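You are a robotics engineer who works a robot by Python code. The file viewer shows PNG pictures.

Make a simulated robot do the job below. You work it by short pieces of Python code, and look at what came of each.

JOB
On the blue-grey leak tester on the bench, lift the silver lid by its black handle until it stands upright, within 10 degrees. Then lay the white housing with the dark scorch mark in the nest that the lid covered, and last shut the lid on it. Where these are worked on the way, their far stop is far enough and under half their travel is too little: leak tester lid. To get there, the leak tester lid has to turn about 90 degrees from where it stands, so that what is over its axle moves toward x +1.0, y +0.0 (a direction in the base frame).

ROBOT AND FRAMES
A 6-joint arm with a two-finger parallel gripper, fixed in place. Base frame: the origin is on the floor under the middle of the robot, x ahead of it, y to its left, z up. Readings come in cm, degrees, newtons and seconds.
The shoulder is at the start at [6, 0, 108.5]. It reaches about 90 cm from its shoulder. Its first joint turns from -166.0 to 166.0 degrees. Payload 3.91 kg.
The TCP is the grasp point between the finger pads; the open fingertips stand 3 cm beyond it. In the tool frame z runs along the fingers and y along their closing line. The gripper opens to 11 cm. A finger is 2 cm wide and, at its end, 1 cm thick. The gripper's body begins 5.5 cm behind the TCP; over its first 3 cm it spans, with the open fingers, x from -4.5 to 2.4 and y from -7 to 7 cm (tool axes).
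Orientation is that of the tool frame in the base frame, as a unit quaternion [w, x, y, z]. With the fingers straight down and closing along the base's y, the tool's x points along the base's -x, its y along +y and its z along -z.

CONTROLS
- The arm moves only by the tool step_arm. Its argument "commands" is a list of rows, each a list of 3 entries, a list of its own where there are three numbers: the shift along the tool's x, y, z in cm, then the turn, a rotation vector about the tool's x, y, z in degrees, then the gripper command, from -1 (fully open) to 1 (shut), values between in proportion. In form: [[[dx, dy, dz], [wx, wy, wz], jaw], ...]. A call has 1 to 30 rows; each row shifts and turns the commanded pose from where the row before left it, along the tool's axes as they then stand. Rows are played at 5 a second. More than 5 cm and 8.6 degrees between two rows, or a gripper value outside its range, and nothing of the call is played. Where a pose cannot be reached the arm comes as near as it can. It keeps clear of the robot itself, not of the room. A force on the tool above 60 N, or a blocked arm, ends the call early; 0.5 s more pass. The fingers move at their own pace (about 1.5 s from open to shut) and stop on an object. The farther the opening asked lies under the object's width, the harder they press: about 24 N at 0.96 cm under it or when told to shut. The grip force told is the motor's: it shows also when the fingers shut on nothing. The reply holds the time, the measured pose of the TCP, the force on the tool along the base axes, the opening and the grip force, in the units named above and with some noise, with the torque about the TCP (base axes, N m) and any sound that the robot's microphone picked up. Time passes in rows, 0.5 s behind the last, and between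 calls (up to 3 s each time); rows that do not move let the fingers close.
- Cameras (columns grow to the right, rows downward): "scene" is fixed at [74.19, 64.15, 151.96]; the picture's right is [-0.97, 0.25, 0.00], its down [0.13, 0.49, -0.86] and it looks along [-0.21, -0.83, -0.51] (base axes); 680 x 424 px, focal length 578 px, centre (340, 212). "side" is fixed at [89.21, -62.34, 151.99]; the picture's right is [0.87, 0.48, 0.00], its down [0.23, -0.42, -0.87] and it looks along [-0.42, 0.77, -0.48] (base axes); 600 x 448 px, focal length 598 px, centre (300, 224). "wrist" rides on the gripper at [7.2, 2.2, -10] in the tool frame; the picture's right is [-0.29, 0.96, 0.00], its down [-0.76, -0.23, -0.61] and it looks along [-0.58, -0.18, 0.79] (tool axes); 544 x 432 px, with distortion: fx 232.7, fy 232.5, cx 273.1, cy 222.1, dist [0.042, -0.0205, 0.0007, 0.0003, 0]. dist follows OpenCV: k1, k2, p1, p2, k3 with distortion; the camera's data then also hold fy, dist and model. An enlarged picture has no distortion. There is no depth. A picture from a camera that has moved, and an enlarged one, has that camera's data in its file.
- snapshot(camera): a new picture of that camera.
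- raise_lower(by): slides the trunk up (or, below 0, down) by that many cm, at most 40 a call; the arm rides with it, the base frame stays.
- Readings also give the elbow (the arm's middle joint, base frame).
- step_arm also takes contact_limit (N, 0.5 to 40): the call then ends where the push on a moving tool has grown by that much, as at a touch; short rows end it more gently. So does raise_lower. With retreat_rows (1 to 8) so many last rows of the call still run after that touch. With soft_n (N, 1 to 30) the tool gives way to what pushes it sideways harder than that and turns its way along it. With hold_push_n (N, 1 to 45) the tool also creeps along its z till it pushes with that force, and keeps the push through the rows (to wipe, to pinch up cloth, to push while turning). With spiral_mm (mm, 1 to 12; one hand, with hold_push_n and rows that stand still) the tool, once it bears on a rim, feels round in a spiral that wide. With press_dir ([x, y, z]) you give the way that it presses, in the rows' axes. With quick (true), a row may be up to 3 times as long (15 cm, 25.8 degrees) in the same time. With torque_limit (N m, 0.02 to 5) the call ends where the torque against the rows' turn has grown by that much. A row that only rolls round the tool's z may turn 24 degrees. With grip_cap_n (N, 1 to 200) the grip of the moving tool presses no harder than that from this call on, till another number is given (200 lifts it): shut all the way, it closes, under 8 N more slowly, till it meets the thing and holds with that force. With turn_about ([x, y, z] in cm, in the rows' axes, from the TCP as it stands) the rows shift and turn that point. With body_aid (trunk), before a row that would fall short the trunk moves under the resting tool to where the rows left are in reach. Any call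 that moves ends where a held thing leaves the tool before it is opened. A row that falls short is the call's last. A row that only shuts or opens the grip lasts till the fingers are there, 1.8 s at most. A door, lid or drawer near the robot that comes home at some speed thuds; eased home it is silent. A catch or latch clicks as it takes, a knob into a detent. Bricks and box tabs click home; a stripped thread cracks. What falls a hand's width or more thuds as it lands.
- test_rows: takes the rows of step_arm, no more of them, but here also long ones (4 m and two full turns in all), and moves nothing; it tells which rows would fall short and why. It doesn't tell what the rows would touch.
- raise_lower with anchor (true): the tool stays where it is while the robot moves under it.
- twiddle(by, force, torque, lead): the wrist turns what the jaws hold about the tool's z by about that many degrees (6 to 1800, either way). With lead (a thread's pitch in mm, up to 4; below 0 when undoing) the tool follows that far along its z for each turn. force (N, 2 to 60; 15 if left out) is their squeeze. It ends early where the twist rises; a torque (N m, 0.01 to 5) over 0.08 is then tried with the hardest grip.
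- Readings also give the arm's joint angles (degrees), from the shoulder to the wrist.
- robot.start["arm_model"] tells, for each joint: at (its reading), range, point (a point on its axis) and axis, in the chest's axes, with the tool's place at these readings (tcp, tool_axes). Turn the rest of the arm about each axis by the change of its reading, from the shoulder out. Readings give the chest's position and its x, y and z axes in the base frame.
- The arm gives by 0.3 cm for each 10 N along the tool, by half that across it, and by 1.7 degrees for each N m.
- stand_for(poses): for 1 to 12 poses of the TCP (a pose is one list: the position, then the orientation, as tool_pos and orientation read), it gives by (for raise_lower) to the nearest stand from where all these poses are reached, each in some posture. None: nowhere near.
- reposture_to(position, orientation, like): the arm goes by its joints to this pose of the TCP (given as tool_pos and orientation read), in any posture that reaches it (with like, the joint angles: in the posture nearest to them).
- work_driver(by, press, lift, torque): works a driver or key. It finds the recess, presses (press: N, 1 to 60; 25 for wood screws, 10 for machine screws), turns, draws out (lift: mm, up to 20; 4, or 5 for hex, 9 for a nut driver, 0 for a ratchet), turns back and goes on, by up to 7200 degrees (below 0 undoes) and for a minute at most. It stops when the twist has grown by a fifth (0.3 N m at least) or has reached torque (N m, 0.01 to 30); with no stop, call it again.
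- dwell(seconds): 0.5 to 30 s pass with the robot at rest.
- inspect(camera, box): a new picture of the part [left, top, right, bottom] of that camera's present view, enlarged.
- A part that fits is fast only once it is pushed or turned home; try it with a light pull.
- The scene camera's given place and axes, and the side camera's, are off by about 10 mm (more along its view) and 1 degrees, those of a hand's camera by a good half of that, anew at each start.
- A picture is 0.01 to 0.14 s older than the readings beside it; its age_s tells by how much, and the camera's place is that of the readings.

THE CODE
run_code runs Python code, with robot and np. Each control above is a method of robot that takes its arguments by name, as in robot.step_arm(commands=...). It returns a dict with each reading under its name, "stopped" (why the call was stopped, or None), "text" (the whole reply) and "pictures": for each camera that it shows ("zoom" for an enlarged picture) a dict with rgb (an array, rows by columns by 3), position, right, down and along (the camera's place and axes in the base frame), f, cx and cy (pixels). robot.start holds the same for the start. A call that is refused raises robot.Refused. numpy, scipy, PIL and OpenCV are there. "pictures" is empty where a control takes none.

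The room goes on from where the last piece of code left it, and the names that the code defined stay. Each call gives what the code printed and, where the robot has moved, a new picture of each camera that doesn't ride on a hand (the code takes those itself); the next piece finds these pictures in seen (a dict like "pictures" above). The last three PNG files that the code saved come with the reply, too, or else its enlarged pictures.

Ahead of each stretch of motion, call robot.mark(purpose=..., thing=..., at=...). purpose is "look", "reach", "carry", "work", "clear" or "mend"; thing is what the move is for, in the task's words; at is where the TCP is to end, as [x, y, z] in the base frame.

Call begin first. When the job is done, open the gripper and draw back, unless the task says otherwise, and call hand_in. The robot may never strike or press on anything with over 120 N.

Request:
begin()

```text
The code runs in /workdir/runs/start0.
clock: 0.0
tool_pos: [28.92, -14.9, 129.65]
orientation: [0.0, 0.0, 1.0, 0.0]
wrist_force: [0.1, 0.6, 0.4]
torque: [-0.03, 0.0, 0.0]
opening: 10.99
grip_force: 0.0
joint angles: [33.2, -4.7, 0.0, 80.2, 0.0, 104.5, -33.2]
elbow: [0.96, 3.48, 144.63]
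trunk travel left (down, up): [-52.5, 6.5]
chest position: [0.0, 0.03, 108.39]
chest axes: [[1.0, 0.0, 0.0], [0.0, 1.0, -0.0003], [0.0, 0.0003, 1.0]]
at 0 s; pictures: scene, side
```

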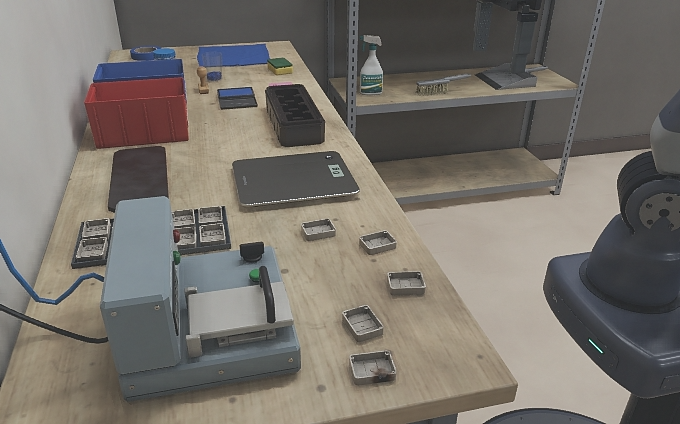

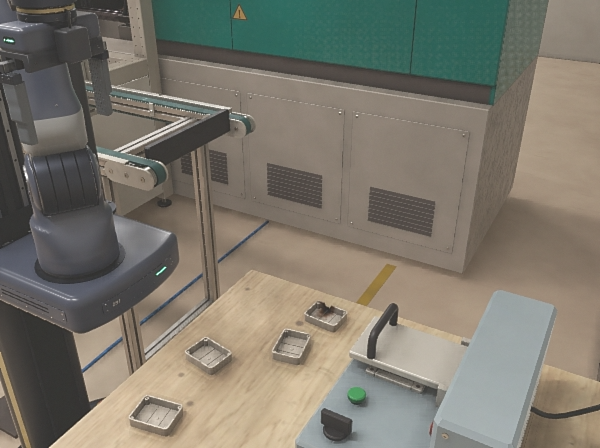

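```python
import json
from PIL import Image
s=robot.start
print({k:v for k,v in s.items() if k not in('pictures','text')})
for c,p in s['pictures'].items():
    print(c,{k:v for k,v in p.items() if k!='rgb'})
Z={}
Z['a']=robot.inspect(camera='scene',box=[160,230,320,390])['pictures']['zoom']
Z['b']=robot.inspect(camera='side',box=[330,280,490,440])['pictures']['zoom']
Z['c']=robot.inspect(camera='scene',box=[330,290,430,390])['pictures']['zoom']
for k in Z: print(k,Z[k]['rgb'].shape,{kk:v for kk,v in Z[k].items() if kk!='rgb'})
```

```text
{'stopped': None, 'clock': 0.0, 'tool_pos': [28.92, -14.9, 129.65], 'orientation': [0.0, 0.0, 1.0, 0.0], 'wrist_force': [0.1, 0.6, 0.4], 'torque': [-0.03, 0.0, 0.0], 'opening': 10.99, 'grip_force': 0.0, 'joint angles': [33.2, -4.7, 0.0, 80.2, 0.0, 104.5, -33.2], 'elbow': [0.96, 3.48, 144.63], 'trunk travel left (down, up)': [-52.5, 6.5], 'chest position': [0.0, 0.03, 108.39], 'chest axes': [[1.0, 0.0, 0.0], [0.0, 1.0, -0.0003], [0.0, 0.0003, 1.0]], 'arm_model': {'at': [33.19, -4.67, 0.0, 80.16, -0.01, 104.51, -33.19], 'range': [[-164.0, 164.0], [-84.0, 118.0], [0.0, 0.0], [2.0, 152.0], [-164.0, 164.0], [-115.0, 115.0], [-172.0, 172.0]], 'point': [[6.0, -0.02, -16.55], [6.0, -0.03, 0.02], [5.26, 0.45, 10.9], [1.02, 3.22, 36.05], [10.36, -2.89, 35.84], [28.87, -15.0, 41.56], [28.87, -15.0, 34.56]], 'axis': [[0.0, 0.0003, -1.0], [0.5474, 0.8369, 0.0002], [0.0, 0.0, 0.0], [0.5474, 0.8369, 0.0002], [0.8102, -0.53, 0.2503], [0.5474, 0.8369, 0.0001], [-0.0001, 0.0002, -1.0]], 'slides': [False, False, False, False, False, False, False], 'tcp': [28.87, -15.0, 21.06], 'tool_axes': [[-1.0, 0.0, 0.0001], [0.0, 1.0, 0.0002], [-0.0001, 0.0002, -1.0]]}}
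scene {'position': array([ 74.19,  64.15, 151.96]), 'right': array([-0.9688,  0.2478,  0.    ]), 'down': array([ 0.1257,  0.4914, -0.8618]), 'along': array([-0.2136, -0.8349, -0.5072]), 'f': 578.2, 'cx': 340.0, 'cy': 212.0, 'age_s': 0.072}
wrist {'position': array([ 21.75, -12.82, 139.48]), 'right': array([2.909e-01, 9.568e-01, 4.000e-04]), 'down': array([ 0.759 , -0.231 ,  0.6087]), 'along': array([ 0.5825, -0.1768, -0.7934]), 'f': 232.7, 'cx': 273.1, 'cy': 222.1, 'fy': 232.5, 'dist': array([ 0.042 , -0.0205,  0.0007,  0.0003,  0.    ]), 'model': 'radial', 'age_s': 0.04}
side {'position': array([ 89.21, -62.34, 151.99]), 'right': array([0.8745, 0.485 , 0.    ]), 'down': array([ 0.235 , -0.4237, -0.8748]), 'along': array([-0.4243,  0.765 , -0.4845]), 'f': 598.5, 'cx': 300.0, 'cy': 224.0, 'age_s': 0.057}
a (424, 680, 3) {'position': array([ 74.19,  64.15, 151.96]), 'right': array([-0.9688,  0.2478,  0.    ]), 'down': array([ 0.1257,  0.4914, -0.8618]), 'along': array([-0.2136, -0.8349, -0.5072]), 'f': 1532.2, 'cx': 605.0, 'cy': -47.7, 'age_s': 0.072}
b (448, 600, 3) {'position': array([ 89.21, -62.34, 151.99]), 'right': array([0.8745, 0.485 , 0.    ]), 'down': array([ 0.235 , -0.4237, -0.8748]), 'along': array([-0.4243,  0.765 , -0.4845]), 'f': 1675.8, 'cx': -8.0, 'cy': -156.8, 'age_s': 0.057}
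c (424, 680, 3) {'position': array([ 74.19,  64.15, 151.96]), 'right': array([-0.9688,  0.2478,  0.    ]), 'down': array([ 0.1257,  0.4914, -0.8618]), 'along': array([-0.2136, -0.8349, -0.5072]), 'f': 2451.5, 'cx': 170.4, 'cy': -330.7, 'age_s': 0.072}
at 0 s; pictures: 002_zoom.png, 003_zoom.png, 004_zoom.png
```

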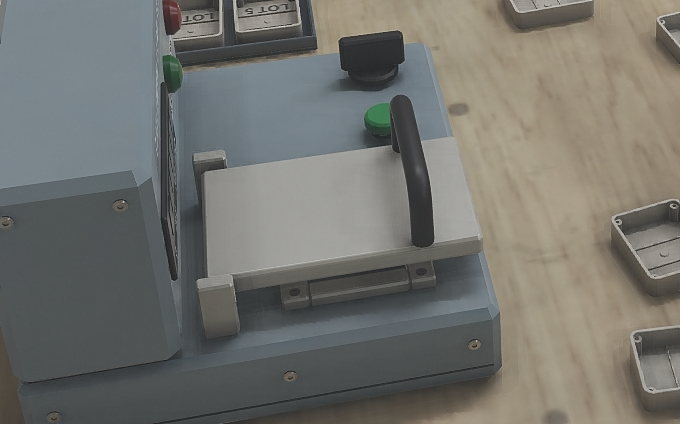

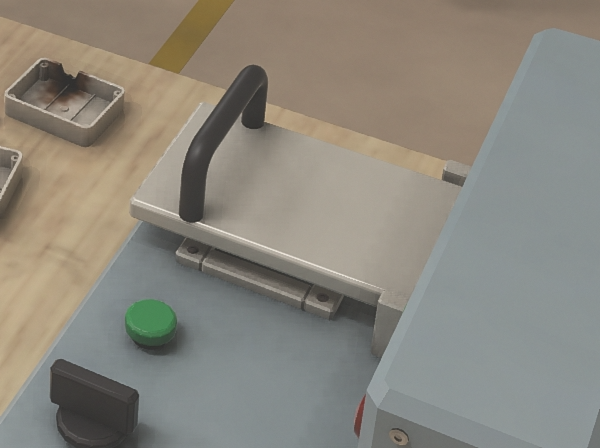

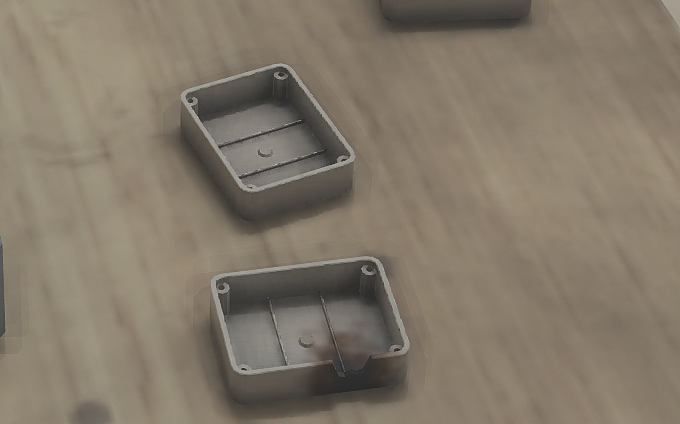

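```python
import cv2
from scipy.spatial.transform import Rotation as Rot
def sv(p,name,sc=1):
    im=Image.fromarray(p['rgb'])
    if sc!=1: im=im.resize((int(im.width*sc),int(im.height*sc)),Image.LANCZOS)
    im.save(name)
def ray(p,u,v):
    if p.get('dist') is not None:
        K=np.array([[p['f'],0,p['cx']],[0,p['fy'],p['cy']],[0,0,1]])
        x,y=cv2.undistortPoints(np.array([[[u,v]]],float),K,np.array(p['dist'],float))[0,0]
    else:
        x=(u-p['cx'])/p['f'];y=(v-p['cy'])/p['f']
    d=p['along']+x*p['right']+y*p['down']
    return np.array(p['position'],float),d/np.linalg.norm(d)
def proj(p,X):
    d=np.array(X,float)-p['position']
    c=np.array([d@p['right'],d@p['down'],d@p['along']])
    if p.get('dist') is not None:
        K=np.array([[p['f'],0,p['cx']],[0,p['fy'],p['cy']],[0,0,1]])
        return cv2.projectPoints(c[None],np.zeros(3),np.zeros(3),K,np.array(p['dist'],float))[0][0,0]
    return np.array([p['cx']+p['f']*c[0]/c[2],p['cy']+p['f']*c[1]/c[2]])
def tri(*obs):
    A=np.zeros((3,3));b=np.zeros(3);R=[]
    for p,u,v in obs:
        o,d=ray(p,u,v);M=np.eye(3)-np.outer(d,d);A+=M;b+=M@o;R.append((o,M))
    X=np.linalg.solve(A,b)
    return X.round(2),[round(float(np.linalg.norm(M@(X-o))),2) for o,M in R]
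def onz(p,u,v,z):
    o,d=ray(p,u,v);return (o+d*(z-o[2])/d[2]).round(2)
W0=robot.snapshot(camera='wrist')['pictures']['wrist']
sv(W0,'w0.png',2)
Z['d']=robot.inspect(camera='side',box=[270,290,360,370])['pictures']['zoom']
sv(Z['d'],'d.png',1.5)
a,b=Z['a'],Z['b']
print('handle foot +y',tri((a,423,241),(b,254,124)))
print('handle foot -y',tri((a,399,148),(b,191,216)))
print('lid corner +y top',tri((a,482,237),(b,202,102)))
print('lid corner -y top',tri((a,456,138),(b,131,202)))
print('green',tri((a,381,114),(b,151,317)))
```

```text
handle foot +y (array([68.23,  2.72, 98.66]), [0.0, 0.0])
handle foot -y (array([68.3 , -5.29, 98.78]), [0.1, 0.1])
lid corner +y top (array([65.22,  3.14, 98.63]), [0.01, 0.01])
lid corner -y top (array([65.18, -5.55, 98.61]), [0.07, 0.07])
green (array([ 68.76, -10.72,  97.32]), [0.07, 0.07])
at 0 s; pictures: w0.png, d.png
```

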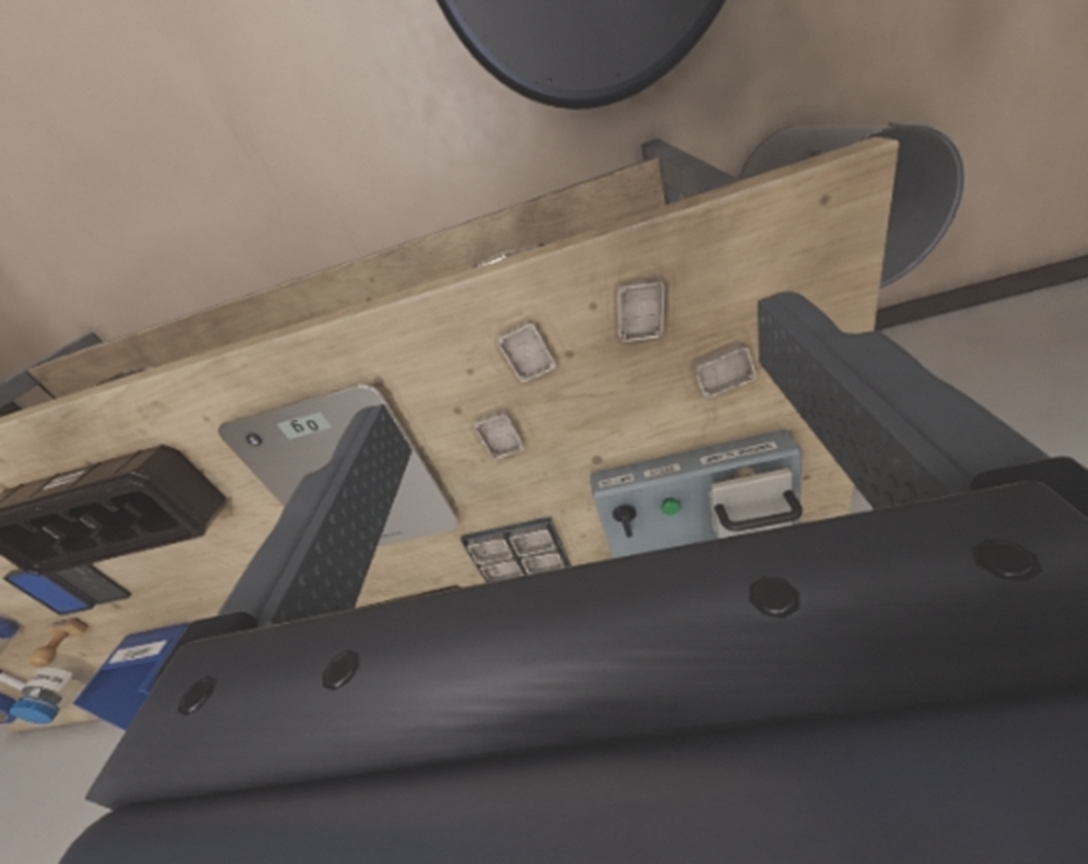

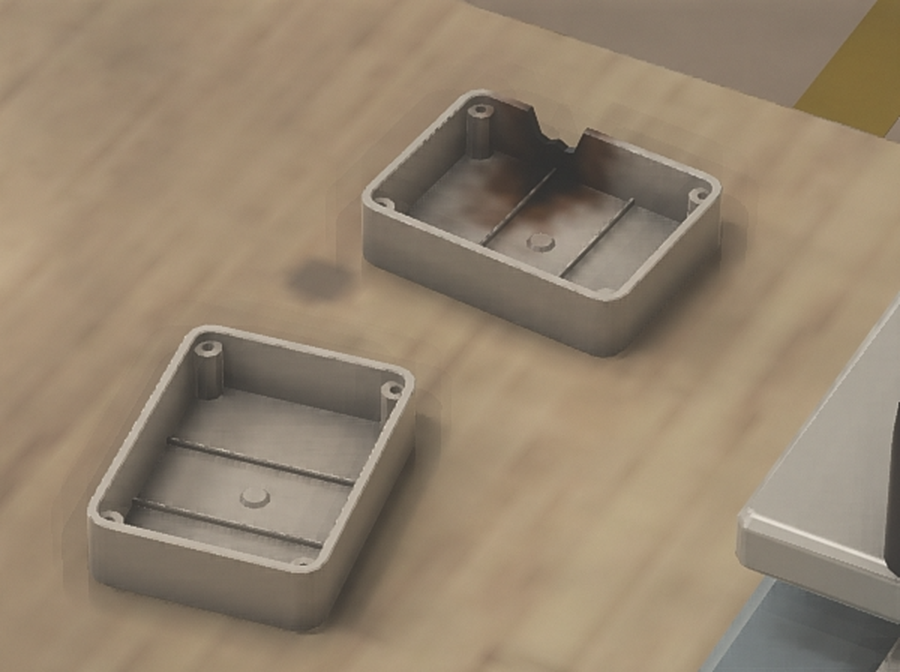

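```python
Z['e']=robot.inspect(camera='scene',box=[180,260,300,360])['pictures']['zoom']
Z['f']=robot.inspect(camera='side',box=[345,295,475,395])['pictures']['zoom']
Z['g']=robot.inspect(camera='wrist',box=[330,205,420,275])['pictures']['zoom']
sv(Z['e'],'e.png',2);sv(Z['f'],'f.png',2);sv(Z['g'],'g.png',2)
```

```text
at 0 s; pictures: e.png, f.png, g.png
```

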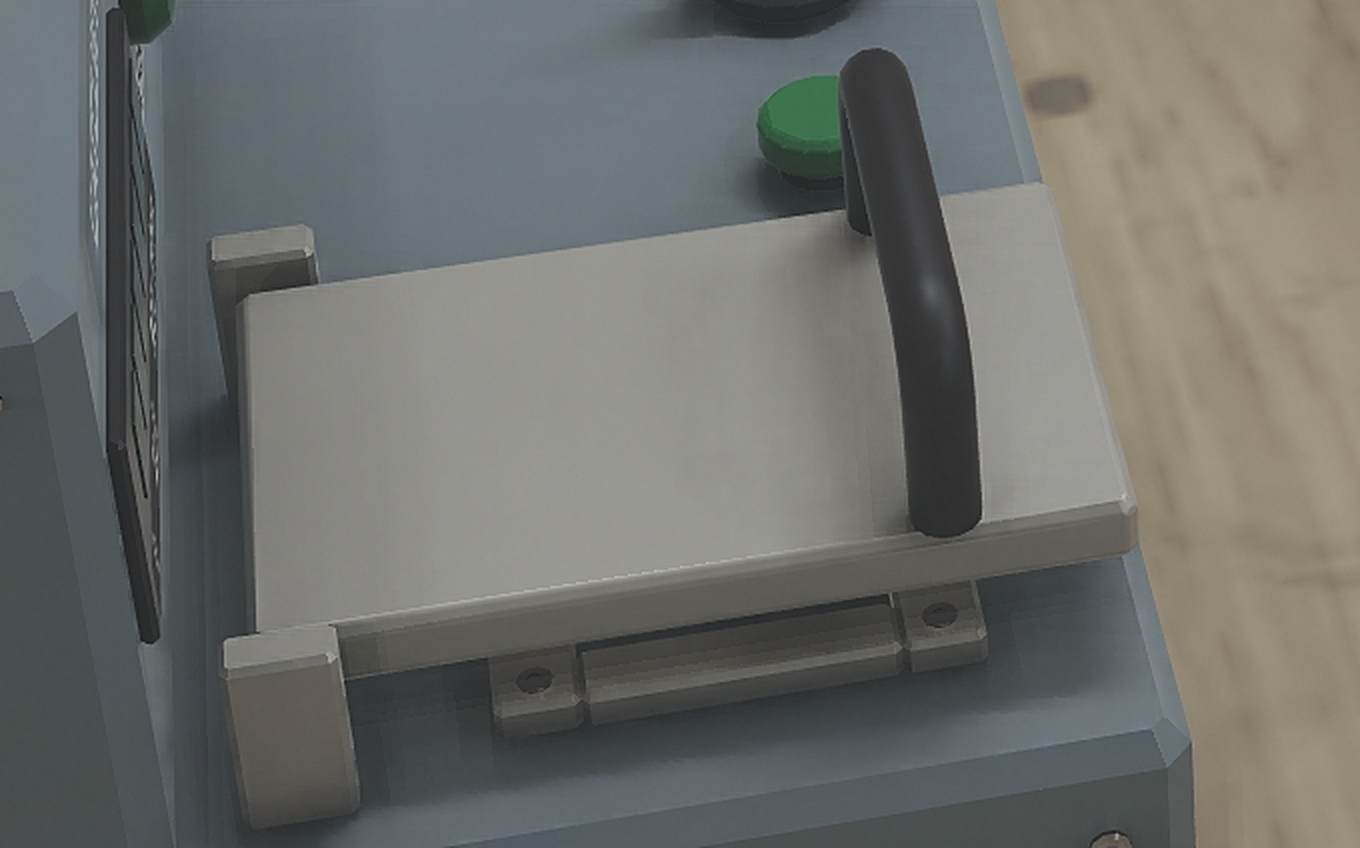

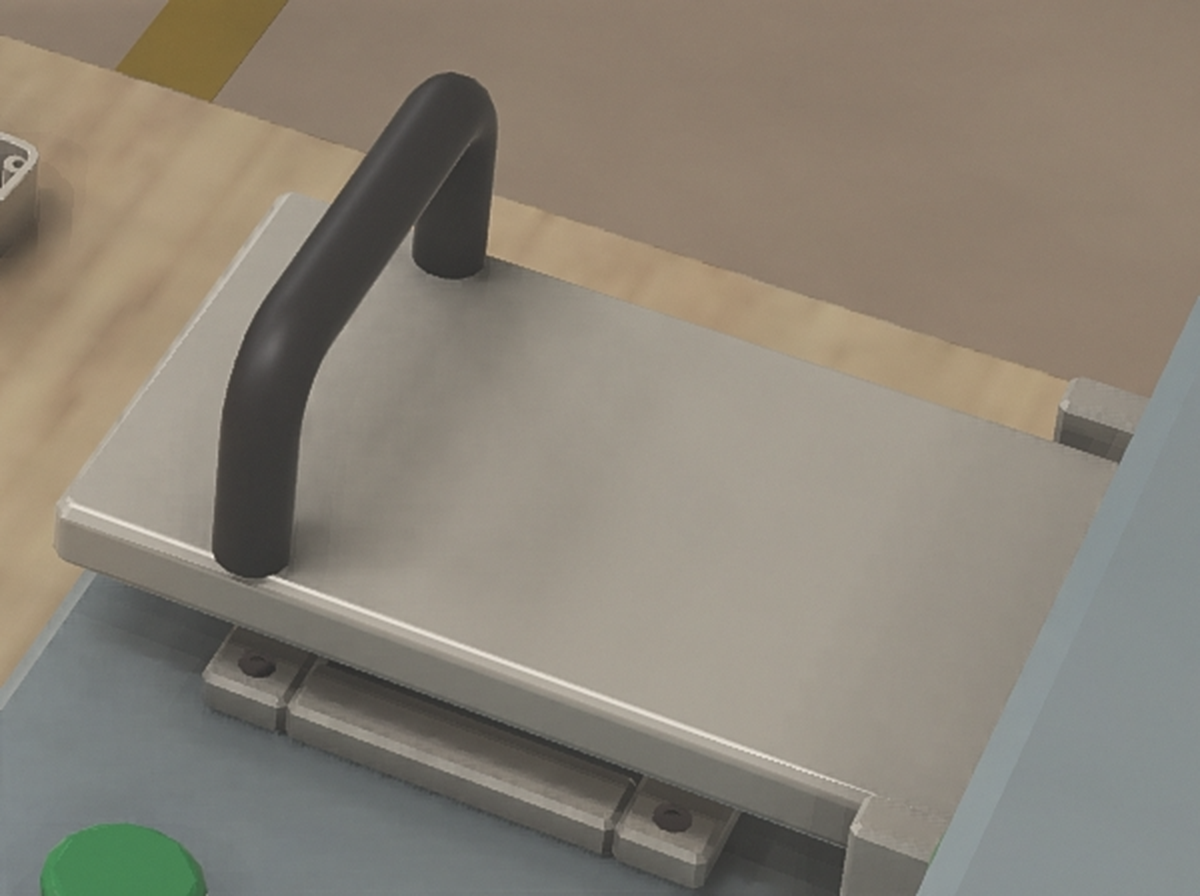

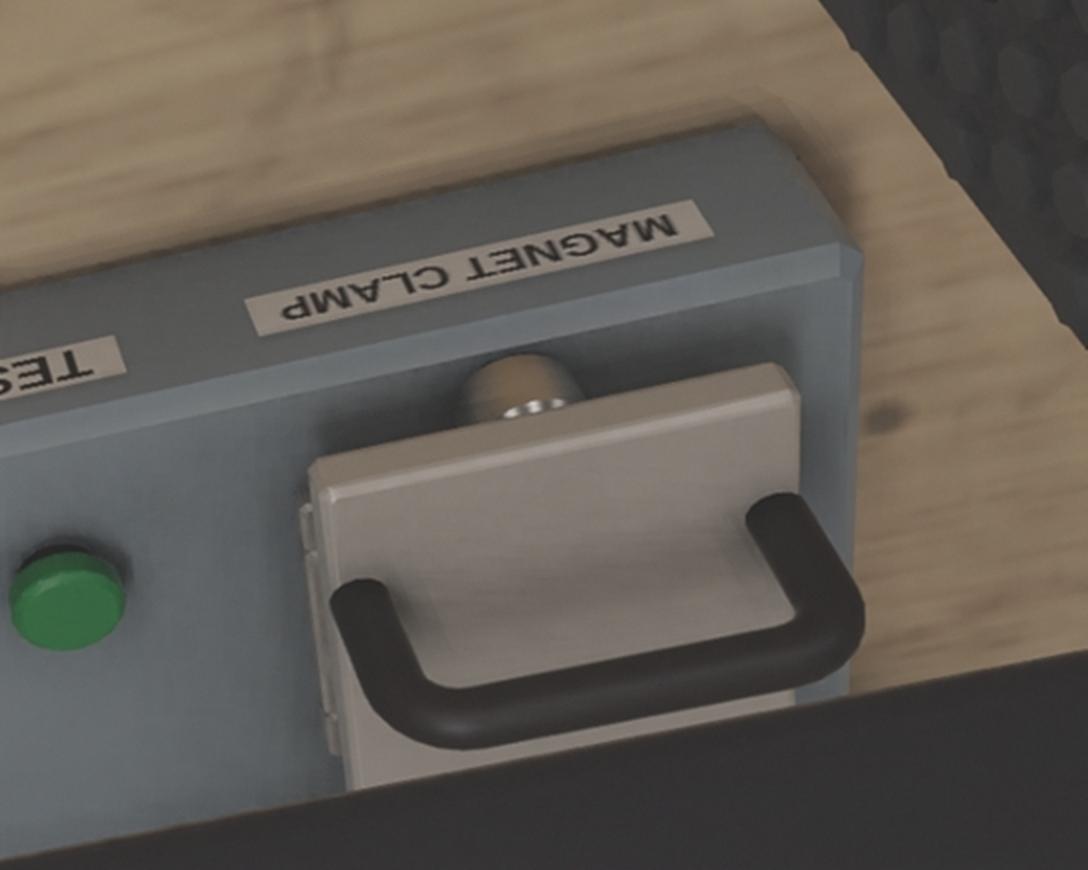

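```python
e,f,g,c,d=Z['e'],Z['f'],Z['g'],Z['c'],Z['d']
def O(p,u,v,s): return (p,(u+.5)/s-.5,(v+.5)/s-.5)
print('lid front +y top',tri(O(e,1126,497,2),O(f,290,195,2)),tri(O(e,1126,497,2),O(f,290,195,2),O(g,793,390,2)))
print('lid front -y top',tri(O(e,1043,184,2),O(f,68,502,2)),tri(O(e,1043,184,2),O(f,68,502,2),O(g,331,490,2)))
print('green',tri(O(e,816,112,2),O(f,122,868,2)),tri(O(e,816,112,2),O(f,122,868,2),O(g,66,610,2)))
print('foot +y',tri(O(e,946,516,2),O(f,450,257,2)),tri(O(e,946,516,2),O(f,450,257,2),O(g,773,513,2)))
print('foot -y',tri(O(e,878,217,2),O(f,252,553,2)),tri(O(e,878,217,2),O(f,252,553,2),O(g,358,598,2)))
print('hinge block +y, front -y top corner',tri(O(e,329,626,2),O(f,1063,408,2)))
print('hinge block +y, front +y top corner',tri(O(e,332,652,2),O(f,1077,380,2)))
print('hinge block -y, front +y top',tri(O(e,310,249,2),O(f,873,796,2)))
print('hinge block -y, front -y top',tri(O(e,307,226,2),O(f,857,826,2)))
for n,(u,v) in dict(lid_back_m=(248,295),lid_back_p=(257,628),blk_p_back=(225,640),blk_p_f=(331,628),blk_m_back=(212,240),blk_m_f=(309,228)).items():
    print(n,[onz(*O(e,u,v,2),z) for z in (98.6,99.0,99.4)])
# housing
print('boss',tri((c,306,340),O(d,540,240,1.5)))
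print('post(-x,-y)',tri((c,368,268),O(d,384,204,1.5)))
print('post(+x,-y)',tri((c,222,286),O(d,604,293,1.5)))
print('post(+x,+y)',tri((c,245,368),O(d,701,195,1.5)))
print('post(-x,+y)',tri((c,396,348),O(d,481,109,1.5)))
print('knot',tri((c,90,413),O(d,745,222,1.5)))
print('screws',[onz(*O(e,u,v,2),96.6) for u,v in ((535,680),(939,614))],[onz(*O(f,u,v,2),96.6) for u,v in ((256,665),(672,819))])
```

```text
lid front +y top (array([65.33,  3.01, 98.71]), [0.01, 0.01]) (array([64.99,  3.54, 98.37]), [0.7, 0.18, 0.75])
lid front -y top (array([65.31, -5.48, 98.79]), [0.04, 0.04]) (array([65.  , -5.04, 98.41]), [0.64, 0.17, 0.68])
green (array([ 68.68, -10.58,  97.39]), [0.09, 0.09]) (array([ 68.39, -10.27,  96.97]), [0.62, 0.09, 0.65])
foot +y (array([68.2 ,  2.74, 98.72]), [0.04, 0.04]) (array([67.95,  3.2 , 98.46]), [0.57, 0.12, 0.6])
foot -y (array([68.21, -5.24, 98.82]), [0.03, 0.03]) (array([67.96, -4.8 , 98.51]), [0.59, 0.1, 0.61])
hinge block +y, front -y top corner (array([77.87,  3.35, 99.12]), [0.15, 0.15])
hinge block +y, front +y top corner (array([77.86,  4.03, 99.18]), [0.13, 0.13])
hinge block -y, front +y top (array([77.82, -6.16, 99.3 ]), [0.09, 0.09])
hinge block -y, front -y top (array([77.83, -6.82, 99.31]), [0.11, 0.11])
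lid_back_m [array([79.05, -6.04, 98.6 ]), array([79.01, -5.51, 99.  ]), array([78.98, -4.98, 99.4 ])]
lid_back_p [array([79.16,  2.55, 98.6 ]), array([79.12,  3.01, 99.  ]), array([79.08,  3.47, 99.4 ])]
blk_p_back [array([79.66,  2.7 , 98.6 ]), array([79.61,  3.16, 99.  ]), array([79.57,  3.62, 99.4 ])]
blk_p_f [array([78.03,  2.84, 98.6 ]), array([78. ,  3.3, 99. ]), array([77.97,  3.76, 99.4 ])]
blk_m_back [array([79.61, -7.76, 98.6 ]), array([79.57, -7.22, 99.  ]), array([79.53, -6.68, 99.4 ])]
blk_m_f [array([77.95, -7.68, 98.6 ]), array([77.92, -7.15, 99.  ]), array([77.9 , -6.61, 99.4 ])]
boss (array([55.09,  7.91, 91.13]), [0.04, 0.04])
post(-x,-y) (array([52.46,  6.26, 92.17]), [0.02, 0.02])
post(+x,-y) (array([57.45,  5.84, 92.19]), [0.03, 0.03])
post(+x,+y) (array([57.71,  9.52, 92.13]), [0.01, 0.01])
post(-x,+y) (array([52.69,  9.92, 92.14]), [0.0, 0.0])
knot (array([60.91,  9.03, 91.87]), [2.05, 2.05])
screws [array([75.03,  2.6 , 96.6 ]), array([68.47,  2.67, 96.6 ])] [array([68.32, -5.08, 96.6 ]), array([74.77, -5.12, 96.6 ])]
at 0 s; pictures: none, as the robot has not moved
```

```python
Z['h']=robot.inspect(camera='scene',box=[80,185,240,345])['pictures']['zoom']
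Z['i']=robot.inspect(camera='side',box=[400,280,580,448])['pictures']['zoom']
Z['j']=robot.inspect(camera='side',box=[0,0,160,170])['pictures']['zoom']
sv(Z['h'],'h.png',2);sv(Z['i'],'i.png',2);sv(Z['j'],'j.png',2)
```

```text
at 0 s; pictures: h.png, i.png, j.png
```

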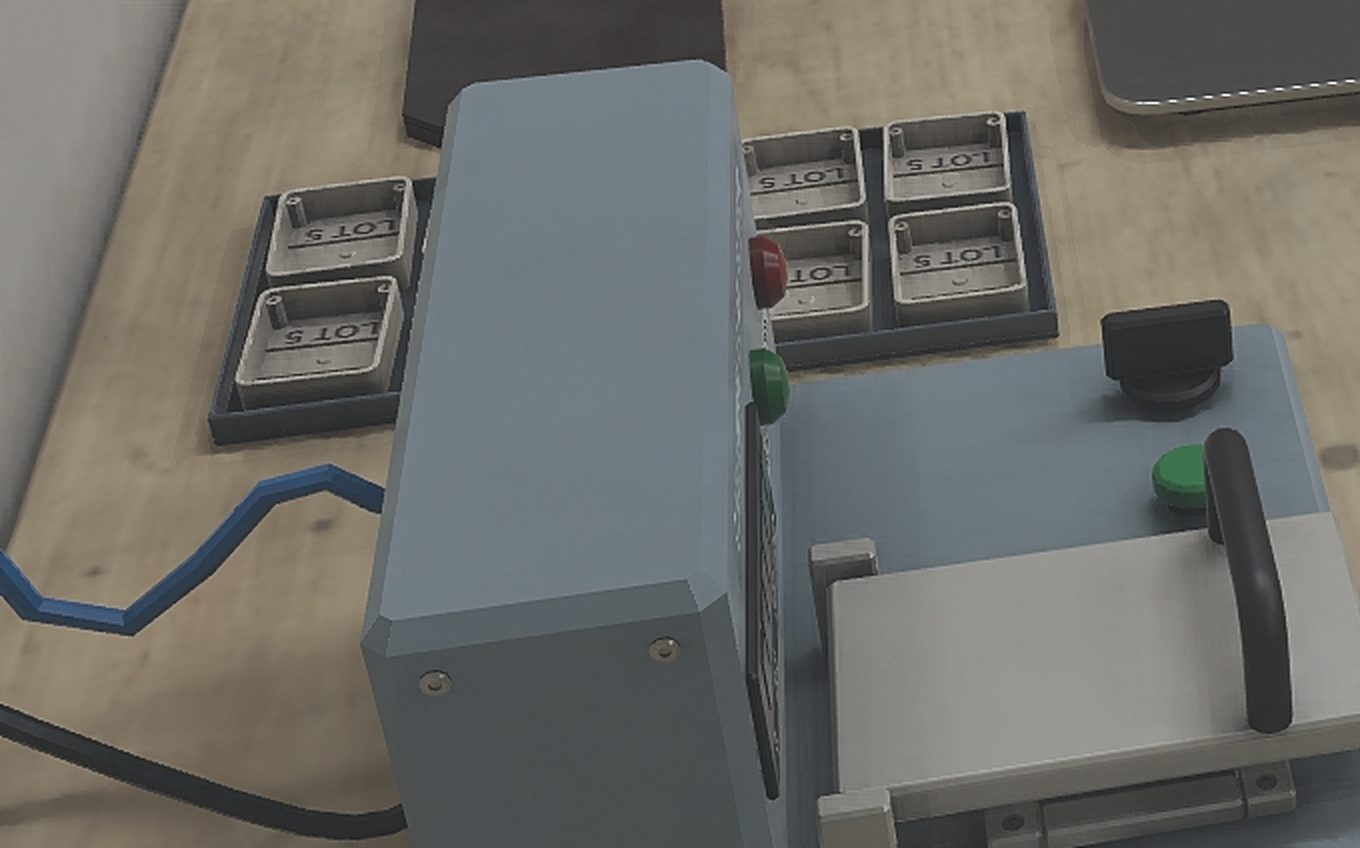

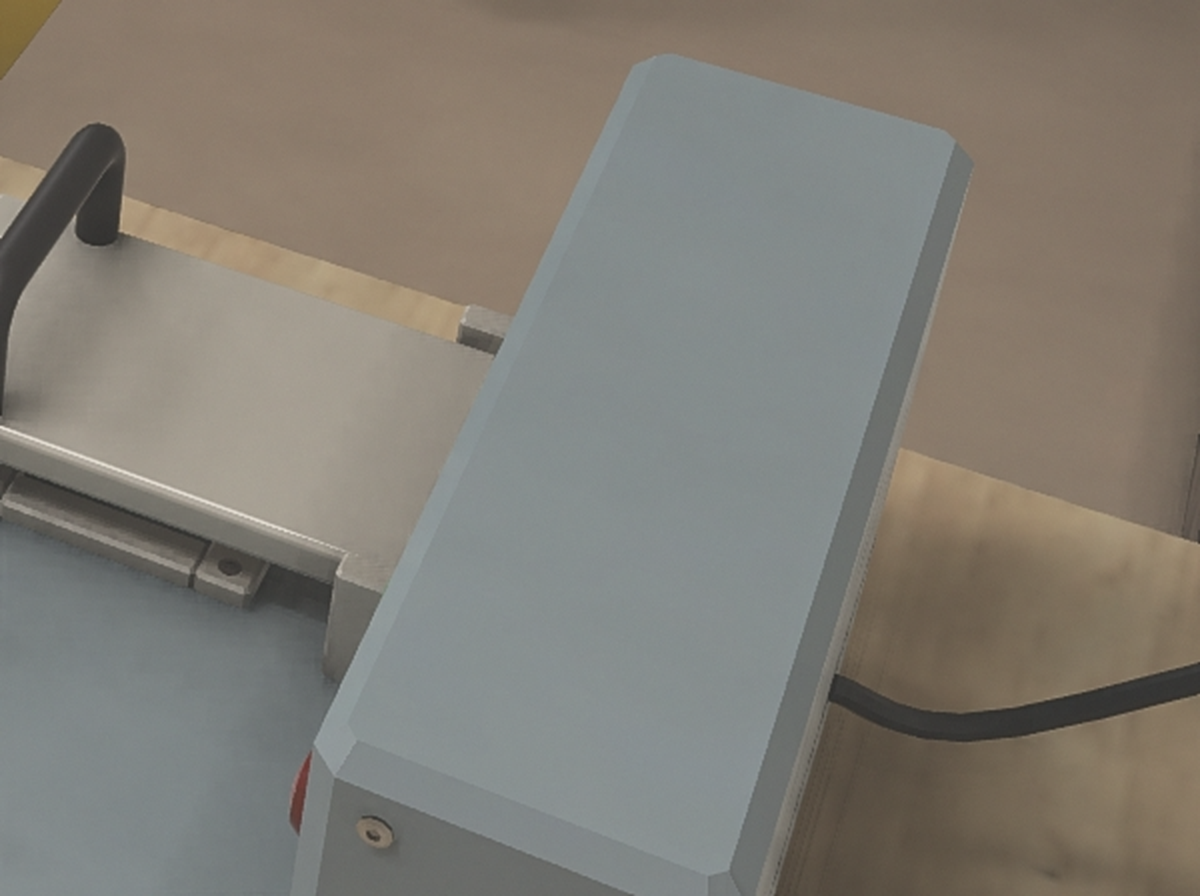

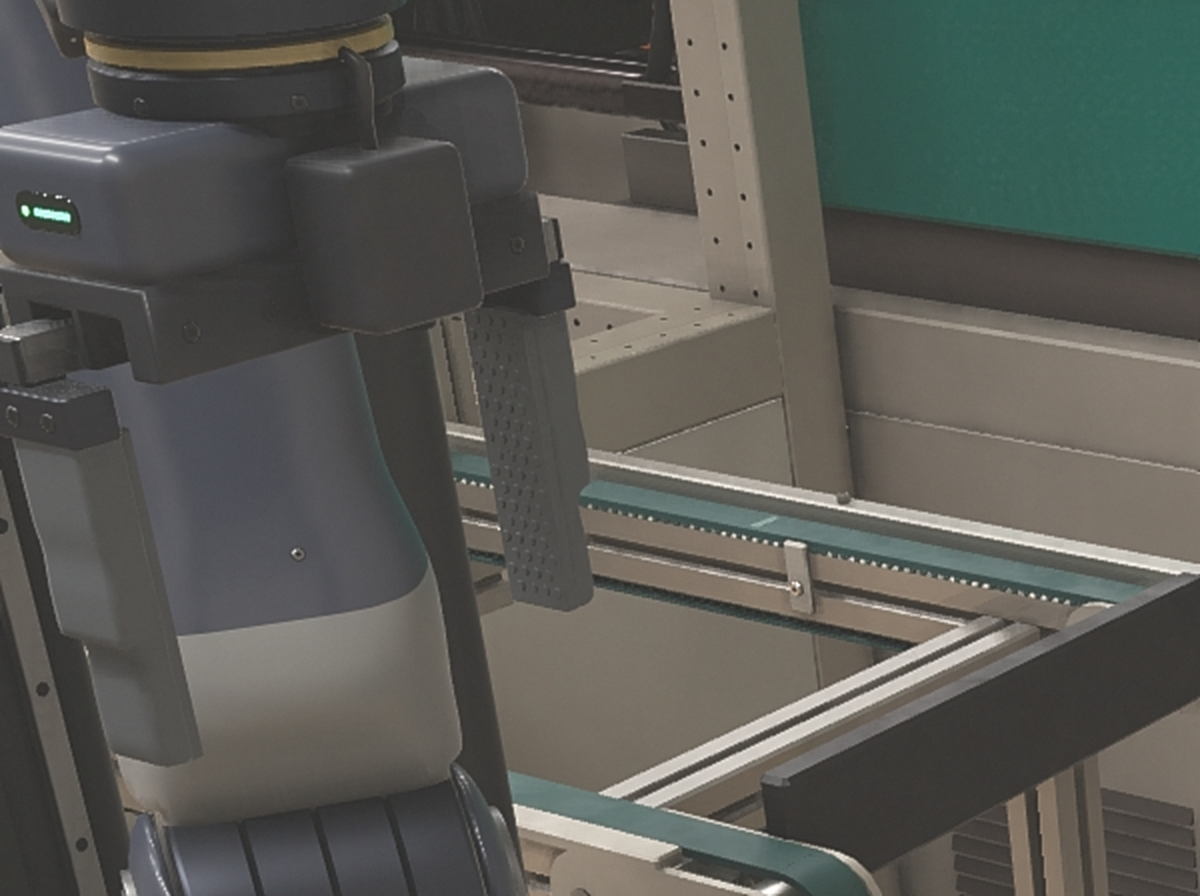

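```python
h,i,j=Z['h'],Z['i'],Z['j']
print('tower top front +y',tri(O(h,688,580,2),O(i,657,56,2)))
print('tower top back +y',tri(O(h,381,617,2),O(i,950,140,2)))
print('tower top front -y',tri(O(h,712,67,2),O(i,354,738,2)))
print('tower top back -y',tri(O(h,462,89,2),O(i,731,872,2)))
# bar axis: plane x=68.2 from the side camera
def onx(p,u,v,x):
    o,d=ray(p,u,v);return (o+d*(x-o[0])/d[0]).round(2)
def ony(p,u,v,y):
    o,d=ray(p,u,v);return (o+d*(y-o[1])/d[1]).round(2)
print('bar centre',onx(*O(f,365,215,2),68.2), 'edges',onx(*O(f,333,196,2),68.2),onx(*O(f,399,235,2),68.2))
print('leg width',ony(*O(f,214,540,2),-5.24),ony(*O(f,294,540,2),-5.24))
print('lid thickness',ony(*O(e,700,560,2),3.1),ony(*O(e,700,620,2),3.1))
print('block',ony(*O(e,224,668,2),4.1),ony(*O(e,338,660,2),4.1),ony(*O(e,358,810,2),4.1),ony(*O(e,250,828,2),4.1))
# fingertips predicted
tp=np.array(s['tool_pos'])
for dx in(-1,1):
  for dy in (5.5,6.5,-5.5,-6.5):
    print(dx,dy,(proj(j,tp+[dx,dy,-3])*2).round(0),(proj(W0,tp+[dx,dy,-3])*2).round(0))
```

```text
tower top front +y (array([ 81.19,   4.81, 107.56]), [0.3, 0.3])
tower top back +y (array([ 87.87,   4.64, 107.65]), [0.3, 0.3])
tower top front -y (array([ 81.03, -19.67, 107.79]), [0.03, 0.03])
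tower top back -y (array([ 87.84, -19.65, 108.04]), [0.18, 0.18])
bar centre [ 68.2   -1.57 102.52] edges [ 68.2   -3.04 103.86] [6.8200e+01 6.0000e-02 1.0102e+02]
leg width [67.58 -5.24 98.82] [68.81 -5.24 99.35]
lid thickness [72.22  3.1  98.96] [72.33  3.1  97.72]
block [79.62  4.1  99.26] [77.92  4.1  99.04] [77.99  4.1  95.88] [79.66  4.1  95.9 ]
-1 5.5 [463. 593.] [727. 305.]
-1 6.5 [493. 582.] [764. 294.]
-1 -5.5 [ 90. 732.] [377. 402.]
-1 -6.5 [ 52. 746.] [350. 409.]
1 5.5 [522. 606.] [731. 366.]
1 6.5 [551. 595.] [765. 357.]
1 -5.5 [151. 748.] [406. 448.]
1 -6.5 [113. 763.] [380. 455.]
at 0 s; pictures: none, as the robot has not moved
```

```python
Z['k']=robot.inspect(camera='wrist',box=[350,130,450,230])['pictures']['zoom']
Z['l']=robot.inspect(camera='wrist',box=[130,185,230,285])['pictures']['zoom']
from PIL import ImageDraw
def ov(p,pts,name,sc=2,lines=()):
    im=Image.fromarray(p['rgb']).resize((int(p['rgb'].shape[1]*sc),int(p['rgb'].shape[0]*sc)),Image.LANCZOS)
    dr=ImageDraw.Draw(im)
    P=lambda X:(proj(p,X)+.5)*sc-.5
    for X in pts:
        u,v=P(X);dr.ellipse([u-3,v-3,u+3,v+3],outline=(255,0,0))
    for L in lines:
        dr.line([tuple(P(X)) for X in L],fill=(0,255,0))
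    im.save(name)
pts=[tp+[dx,dy,dz] for dx in(-1,1) for dy in(-5.5,5.5) for dz in(-3,0,3)]
ov(Z['k'],pts,'k.png');ov(Z['l'],pts,'l.png');ov(W0,pts,'w.png')
```

```text
at 0 s; pictures: k.png, l.png, w.png
```

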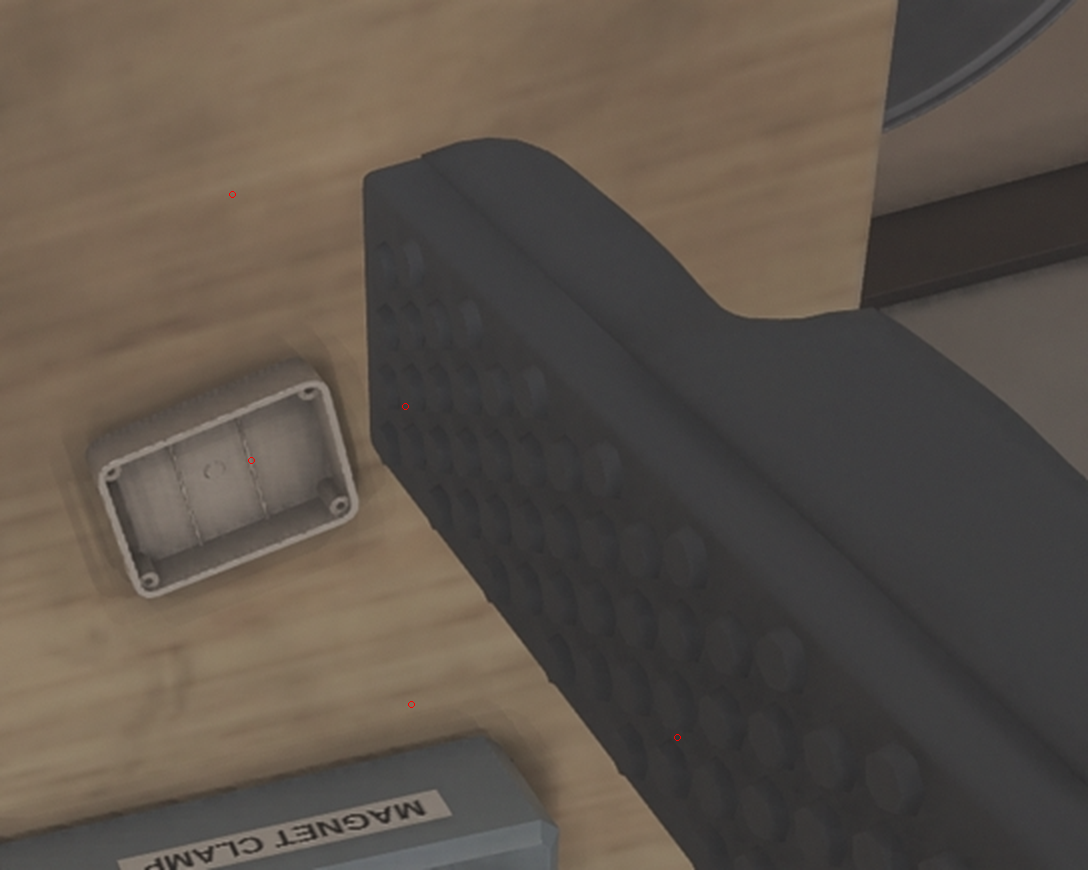

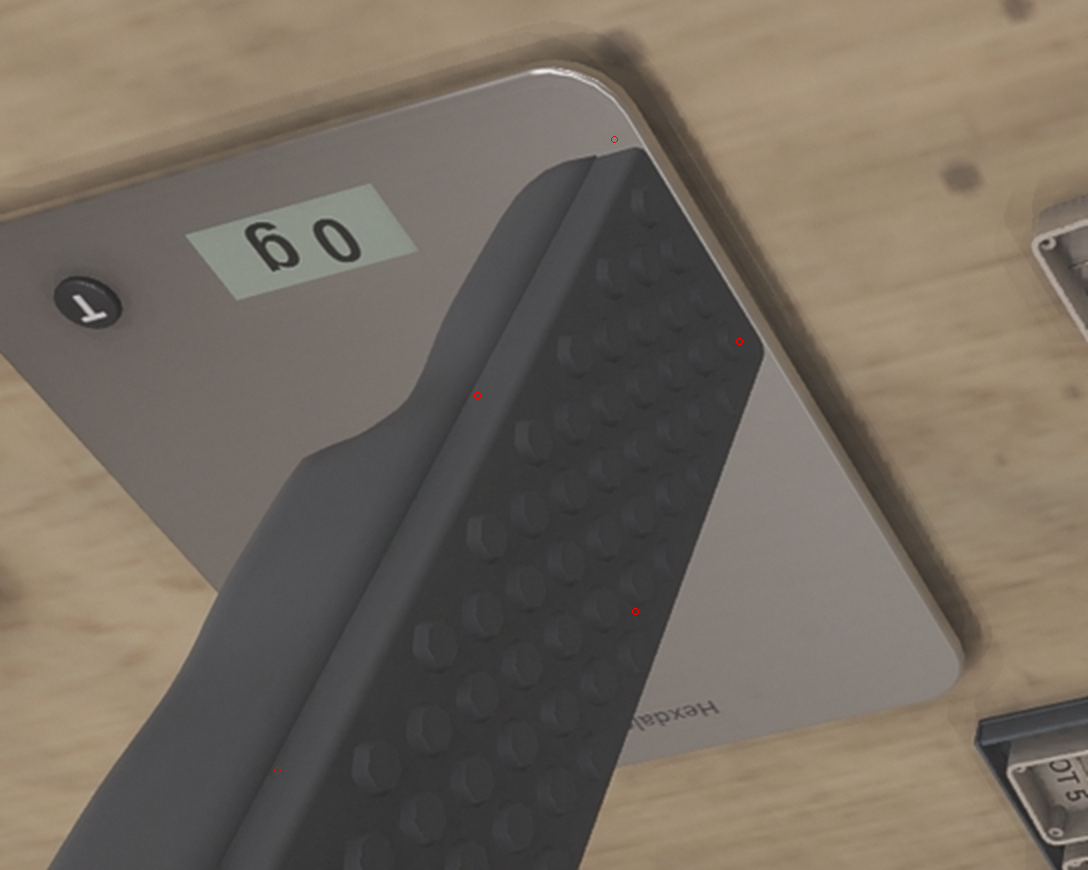

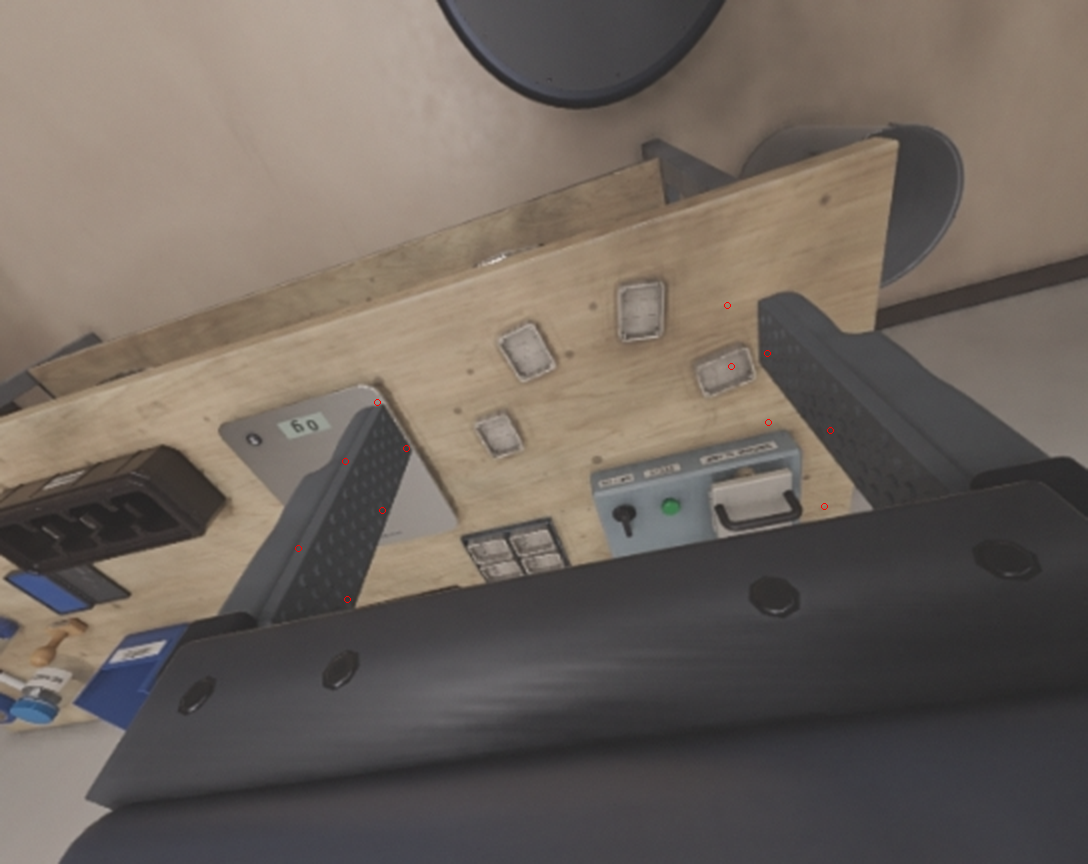

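```python
from scipy.spatial.transform import Slerp
from scipy.interpolate import CubicSpline, PchipInterpolator
def Rq(q): return Rot.from_quat([q[1],q[2],q[3],q[0]])
def qR(R):
    x,y,z,w=R.as_quat();return [float(w),float(x),float(y),float(z)]
R0=Rq([0,0,1,0])
def RT(tilt,yaw=0): return Rot.from_euler('z',yaw,degrees=True)*Rot.from_euler('y',-tilt,degrees=True)*R0
print(RT(70).as_matrix().round(2))
cmd={'p':np.array(s['tool_pos'],float),'R':R0,'jaw':-1.0}
def mkrows(poses,p=None,R=None):
    p=cmd['p'] if p is None else p;R=cmd['R'] if R is None else R
    rows=[]
    for P,Q,jw in poses:
        dp=R.inv().apply(np.array(P)-p);w=(R.inv()*Q).as_rotvec(degrees=True)
        rows.append([[float(x) for x in dp],[float(x) for x in w],float(jw)]);p=np.array(P);R=Q
    return rows
def ease(n,a=0.3):
    t=(np.arange(n)+.5)/n
    v=np.minimum(1,np.minimum(t,1-t)/a+0.12);c=np.cumsum(v);return c/c[-1]
def path(way,n,a=0.3):
    # way: list of (pos,R,jaw) after the commanded pose; smooth curve through them
    W=[(cmd['p'],cmd['R'],cmd['jaw'])]+list(way)
    P=np.array([w[0] for w in W],float)
    L=[0]
    for k in range(1,len(W)):
        L.append(L[-1]+max(np.linalg.norm(P[k]-P[k-1]),0.45*np.degrees((W[k-1][1].inv()*W[k][1]).magnitude()),1e-3))
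    L=np.array(L)/L[-1]
    sp=PchipInterpolator(L,P);rv=PchipInterpolator(L,np.array([(W[0][1].inv()*w[1]).as_rotvec() for w in W]))
    return [(sp(t),W[0][1]*Rot.from_rotvec(rv(t)),float(np.interp(t,L,[w[2] for w in W]))) for t in np.clip(ease(n,a),0,1)]
LOG=[]
def go(poses,**kw):
    rows=mkrows(poses)
    r=robot.step_arm(commands=rows,**kw)
    if r['stopped'] is None:
        cmd['p']=np.array(poses[-1][0],float);cmd['R']=poses[-1][1]
    else:
        cmd['p']=np.array(r['tool_pos'],float);cmd['R']=Rq(r['orientation'])
    cmd['jaw']=poses[-1][2]
    print(r['text']);print('err',(np.array(r['tool_pos'])-poses[-1][0]).round(2),(Rq(r['orientation'])*poses[-1][1].inv()).as_rotvec(degrees=True).round(2))
    LOG.append(r);return r
test=[((58,-1.2,105.5),RT(70),-1),((66.1,-1.2,102),RT(70),-1),((71,-1.2,110),RT(52),-1),((80.7,-1.2,111.2),RT(33),-1),((71.6,-1.2,100),RT(10),-1),((55,8,94),RT(10),-1)]
print(robot.test_rows(commands=mkrows(test))['text'])
ps=path([((47,-5,116),RT(36),-1)],12)
print(np.abs(np.array([[np.linalg.norm(r[0]),np.linalg.norm(r[1])] for r in mkrows(ps)])).max(0))
robot.mark(purpose='reach',thing='black handle of the leak tester lid',at=[66.1,-1.2,102])
r=go(ps)
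W1=robot.snapshot(camera='wrist')['pictures']['wrist'];sv(W1,'w1.png',2);r1=r
```

```text
[[-0.34  0.    0.94]
 [ 0.    1.    0.  ]
 [-0.94  0.   -0.34]]
would fall short: row 1, 2, 3, 4, 5, 6 (row 1: joint 4 at its end (1 is at the shoulder); short by 4.2 cm and 7.0 degrees; another posture of the arm reaches the last pose; with body_aid the robot looks for a place from which the rows are in reach)
[2.68143619 3.90455531]
clock: 2.9
tool_pos: [47.03, -4.96, 115.89]
orientation: [0.309, -0.001, 0.951, -0.001]
wrist_force: [-0.5, -0.8, 0.1]
torque: [0.02, -0.03, 0.01]
opening: 10.99
grip_force: 0.1
joint angles: [9.7, 1.6, 0.0, 105.0, 9.0, 38.2, -15.2]
elbow: [4.05, 0.44, 145.4]
joints allow a turn about the tool's z of: [180.0, -150.0]
trunk travel left (down, up): [-52.5, 6.5]
chest position: [0.02, 0.04, 108.39]
chest axes: [[1.0, 0.0, -0.0002], [0.0, 1.0, -0.0004], [0.0002, 0.0004, 1.0]]
err [ 0.03  0.04 -0.11] [-0.14 -0.    0.07]
at 3 s; pictures: scene, side, w1.png
```

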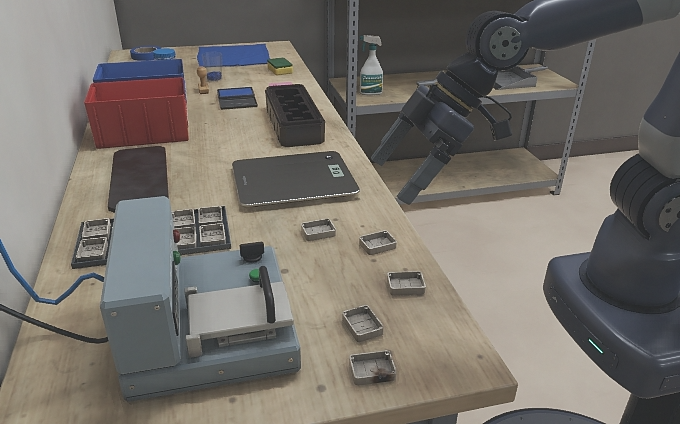

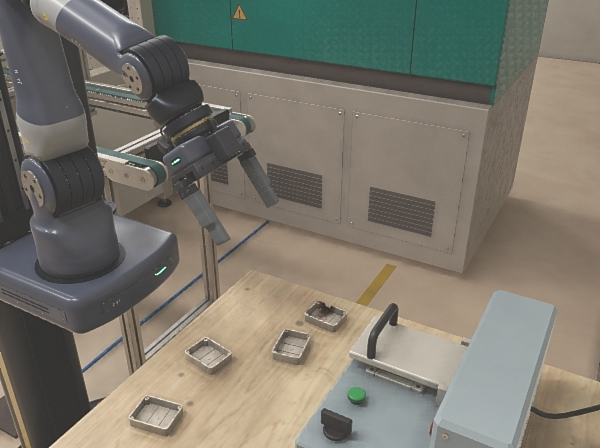

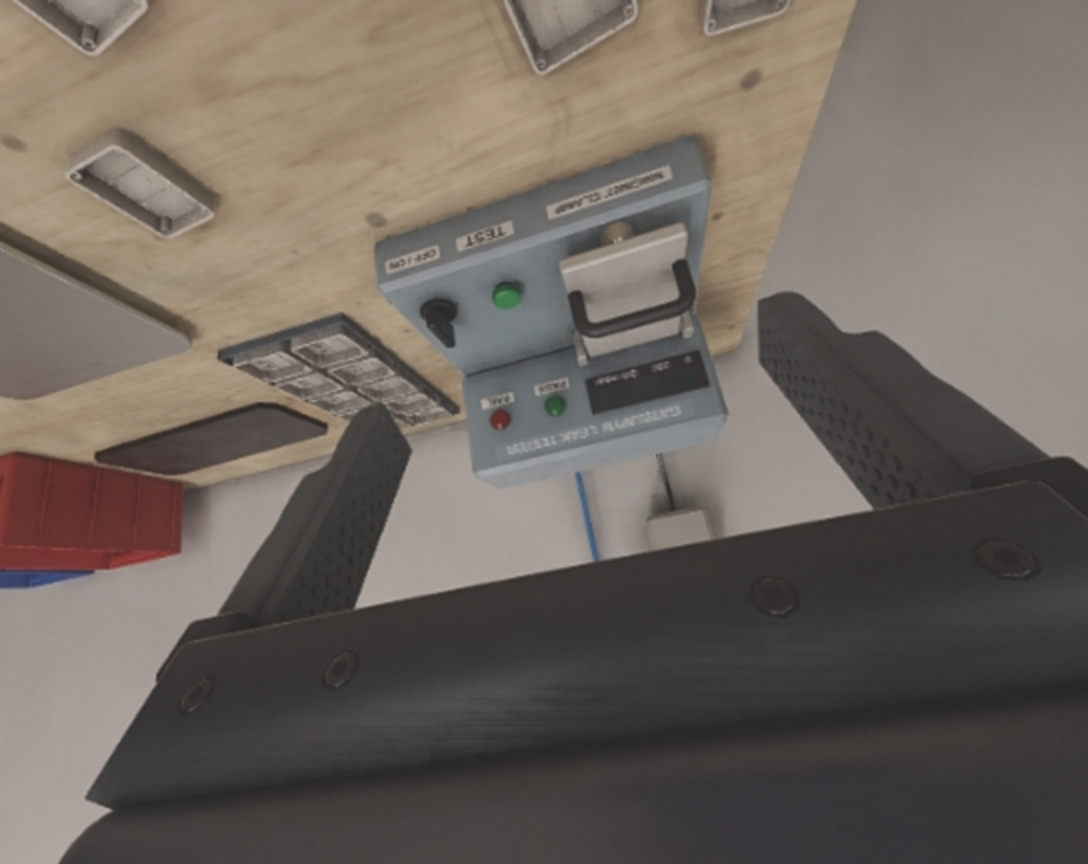

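```python
Z['m']=robot.inspect(camera='wrist',box=[265,100,375,190])['pictures']['zoom']
Z['n']=robot.inspect(camera='wrist',box=[225,150,375,260])['pictures']['zoom']
Z['o']=robot.inspect(camera='wrist',box=[175,55,365,205])['pictures']['zoom']
for k in 'mno': sv(Z[k],k+'.png',2)
```

```text
at 3 s; pictures: m.png, n.png, o.png
```

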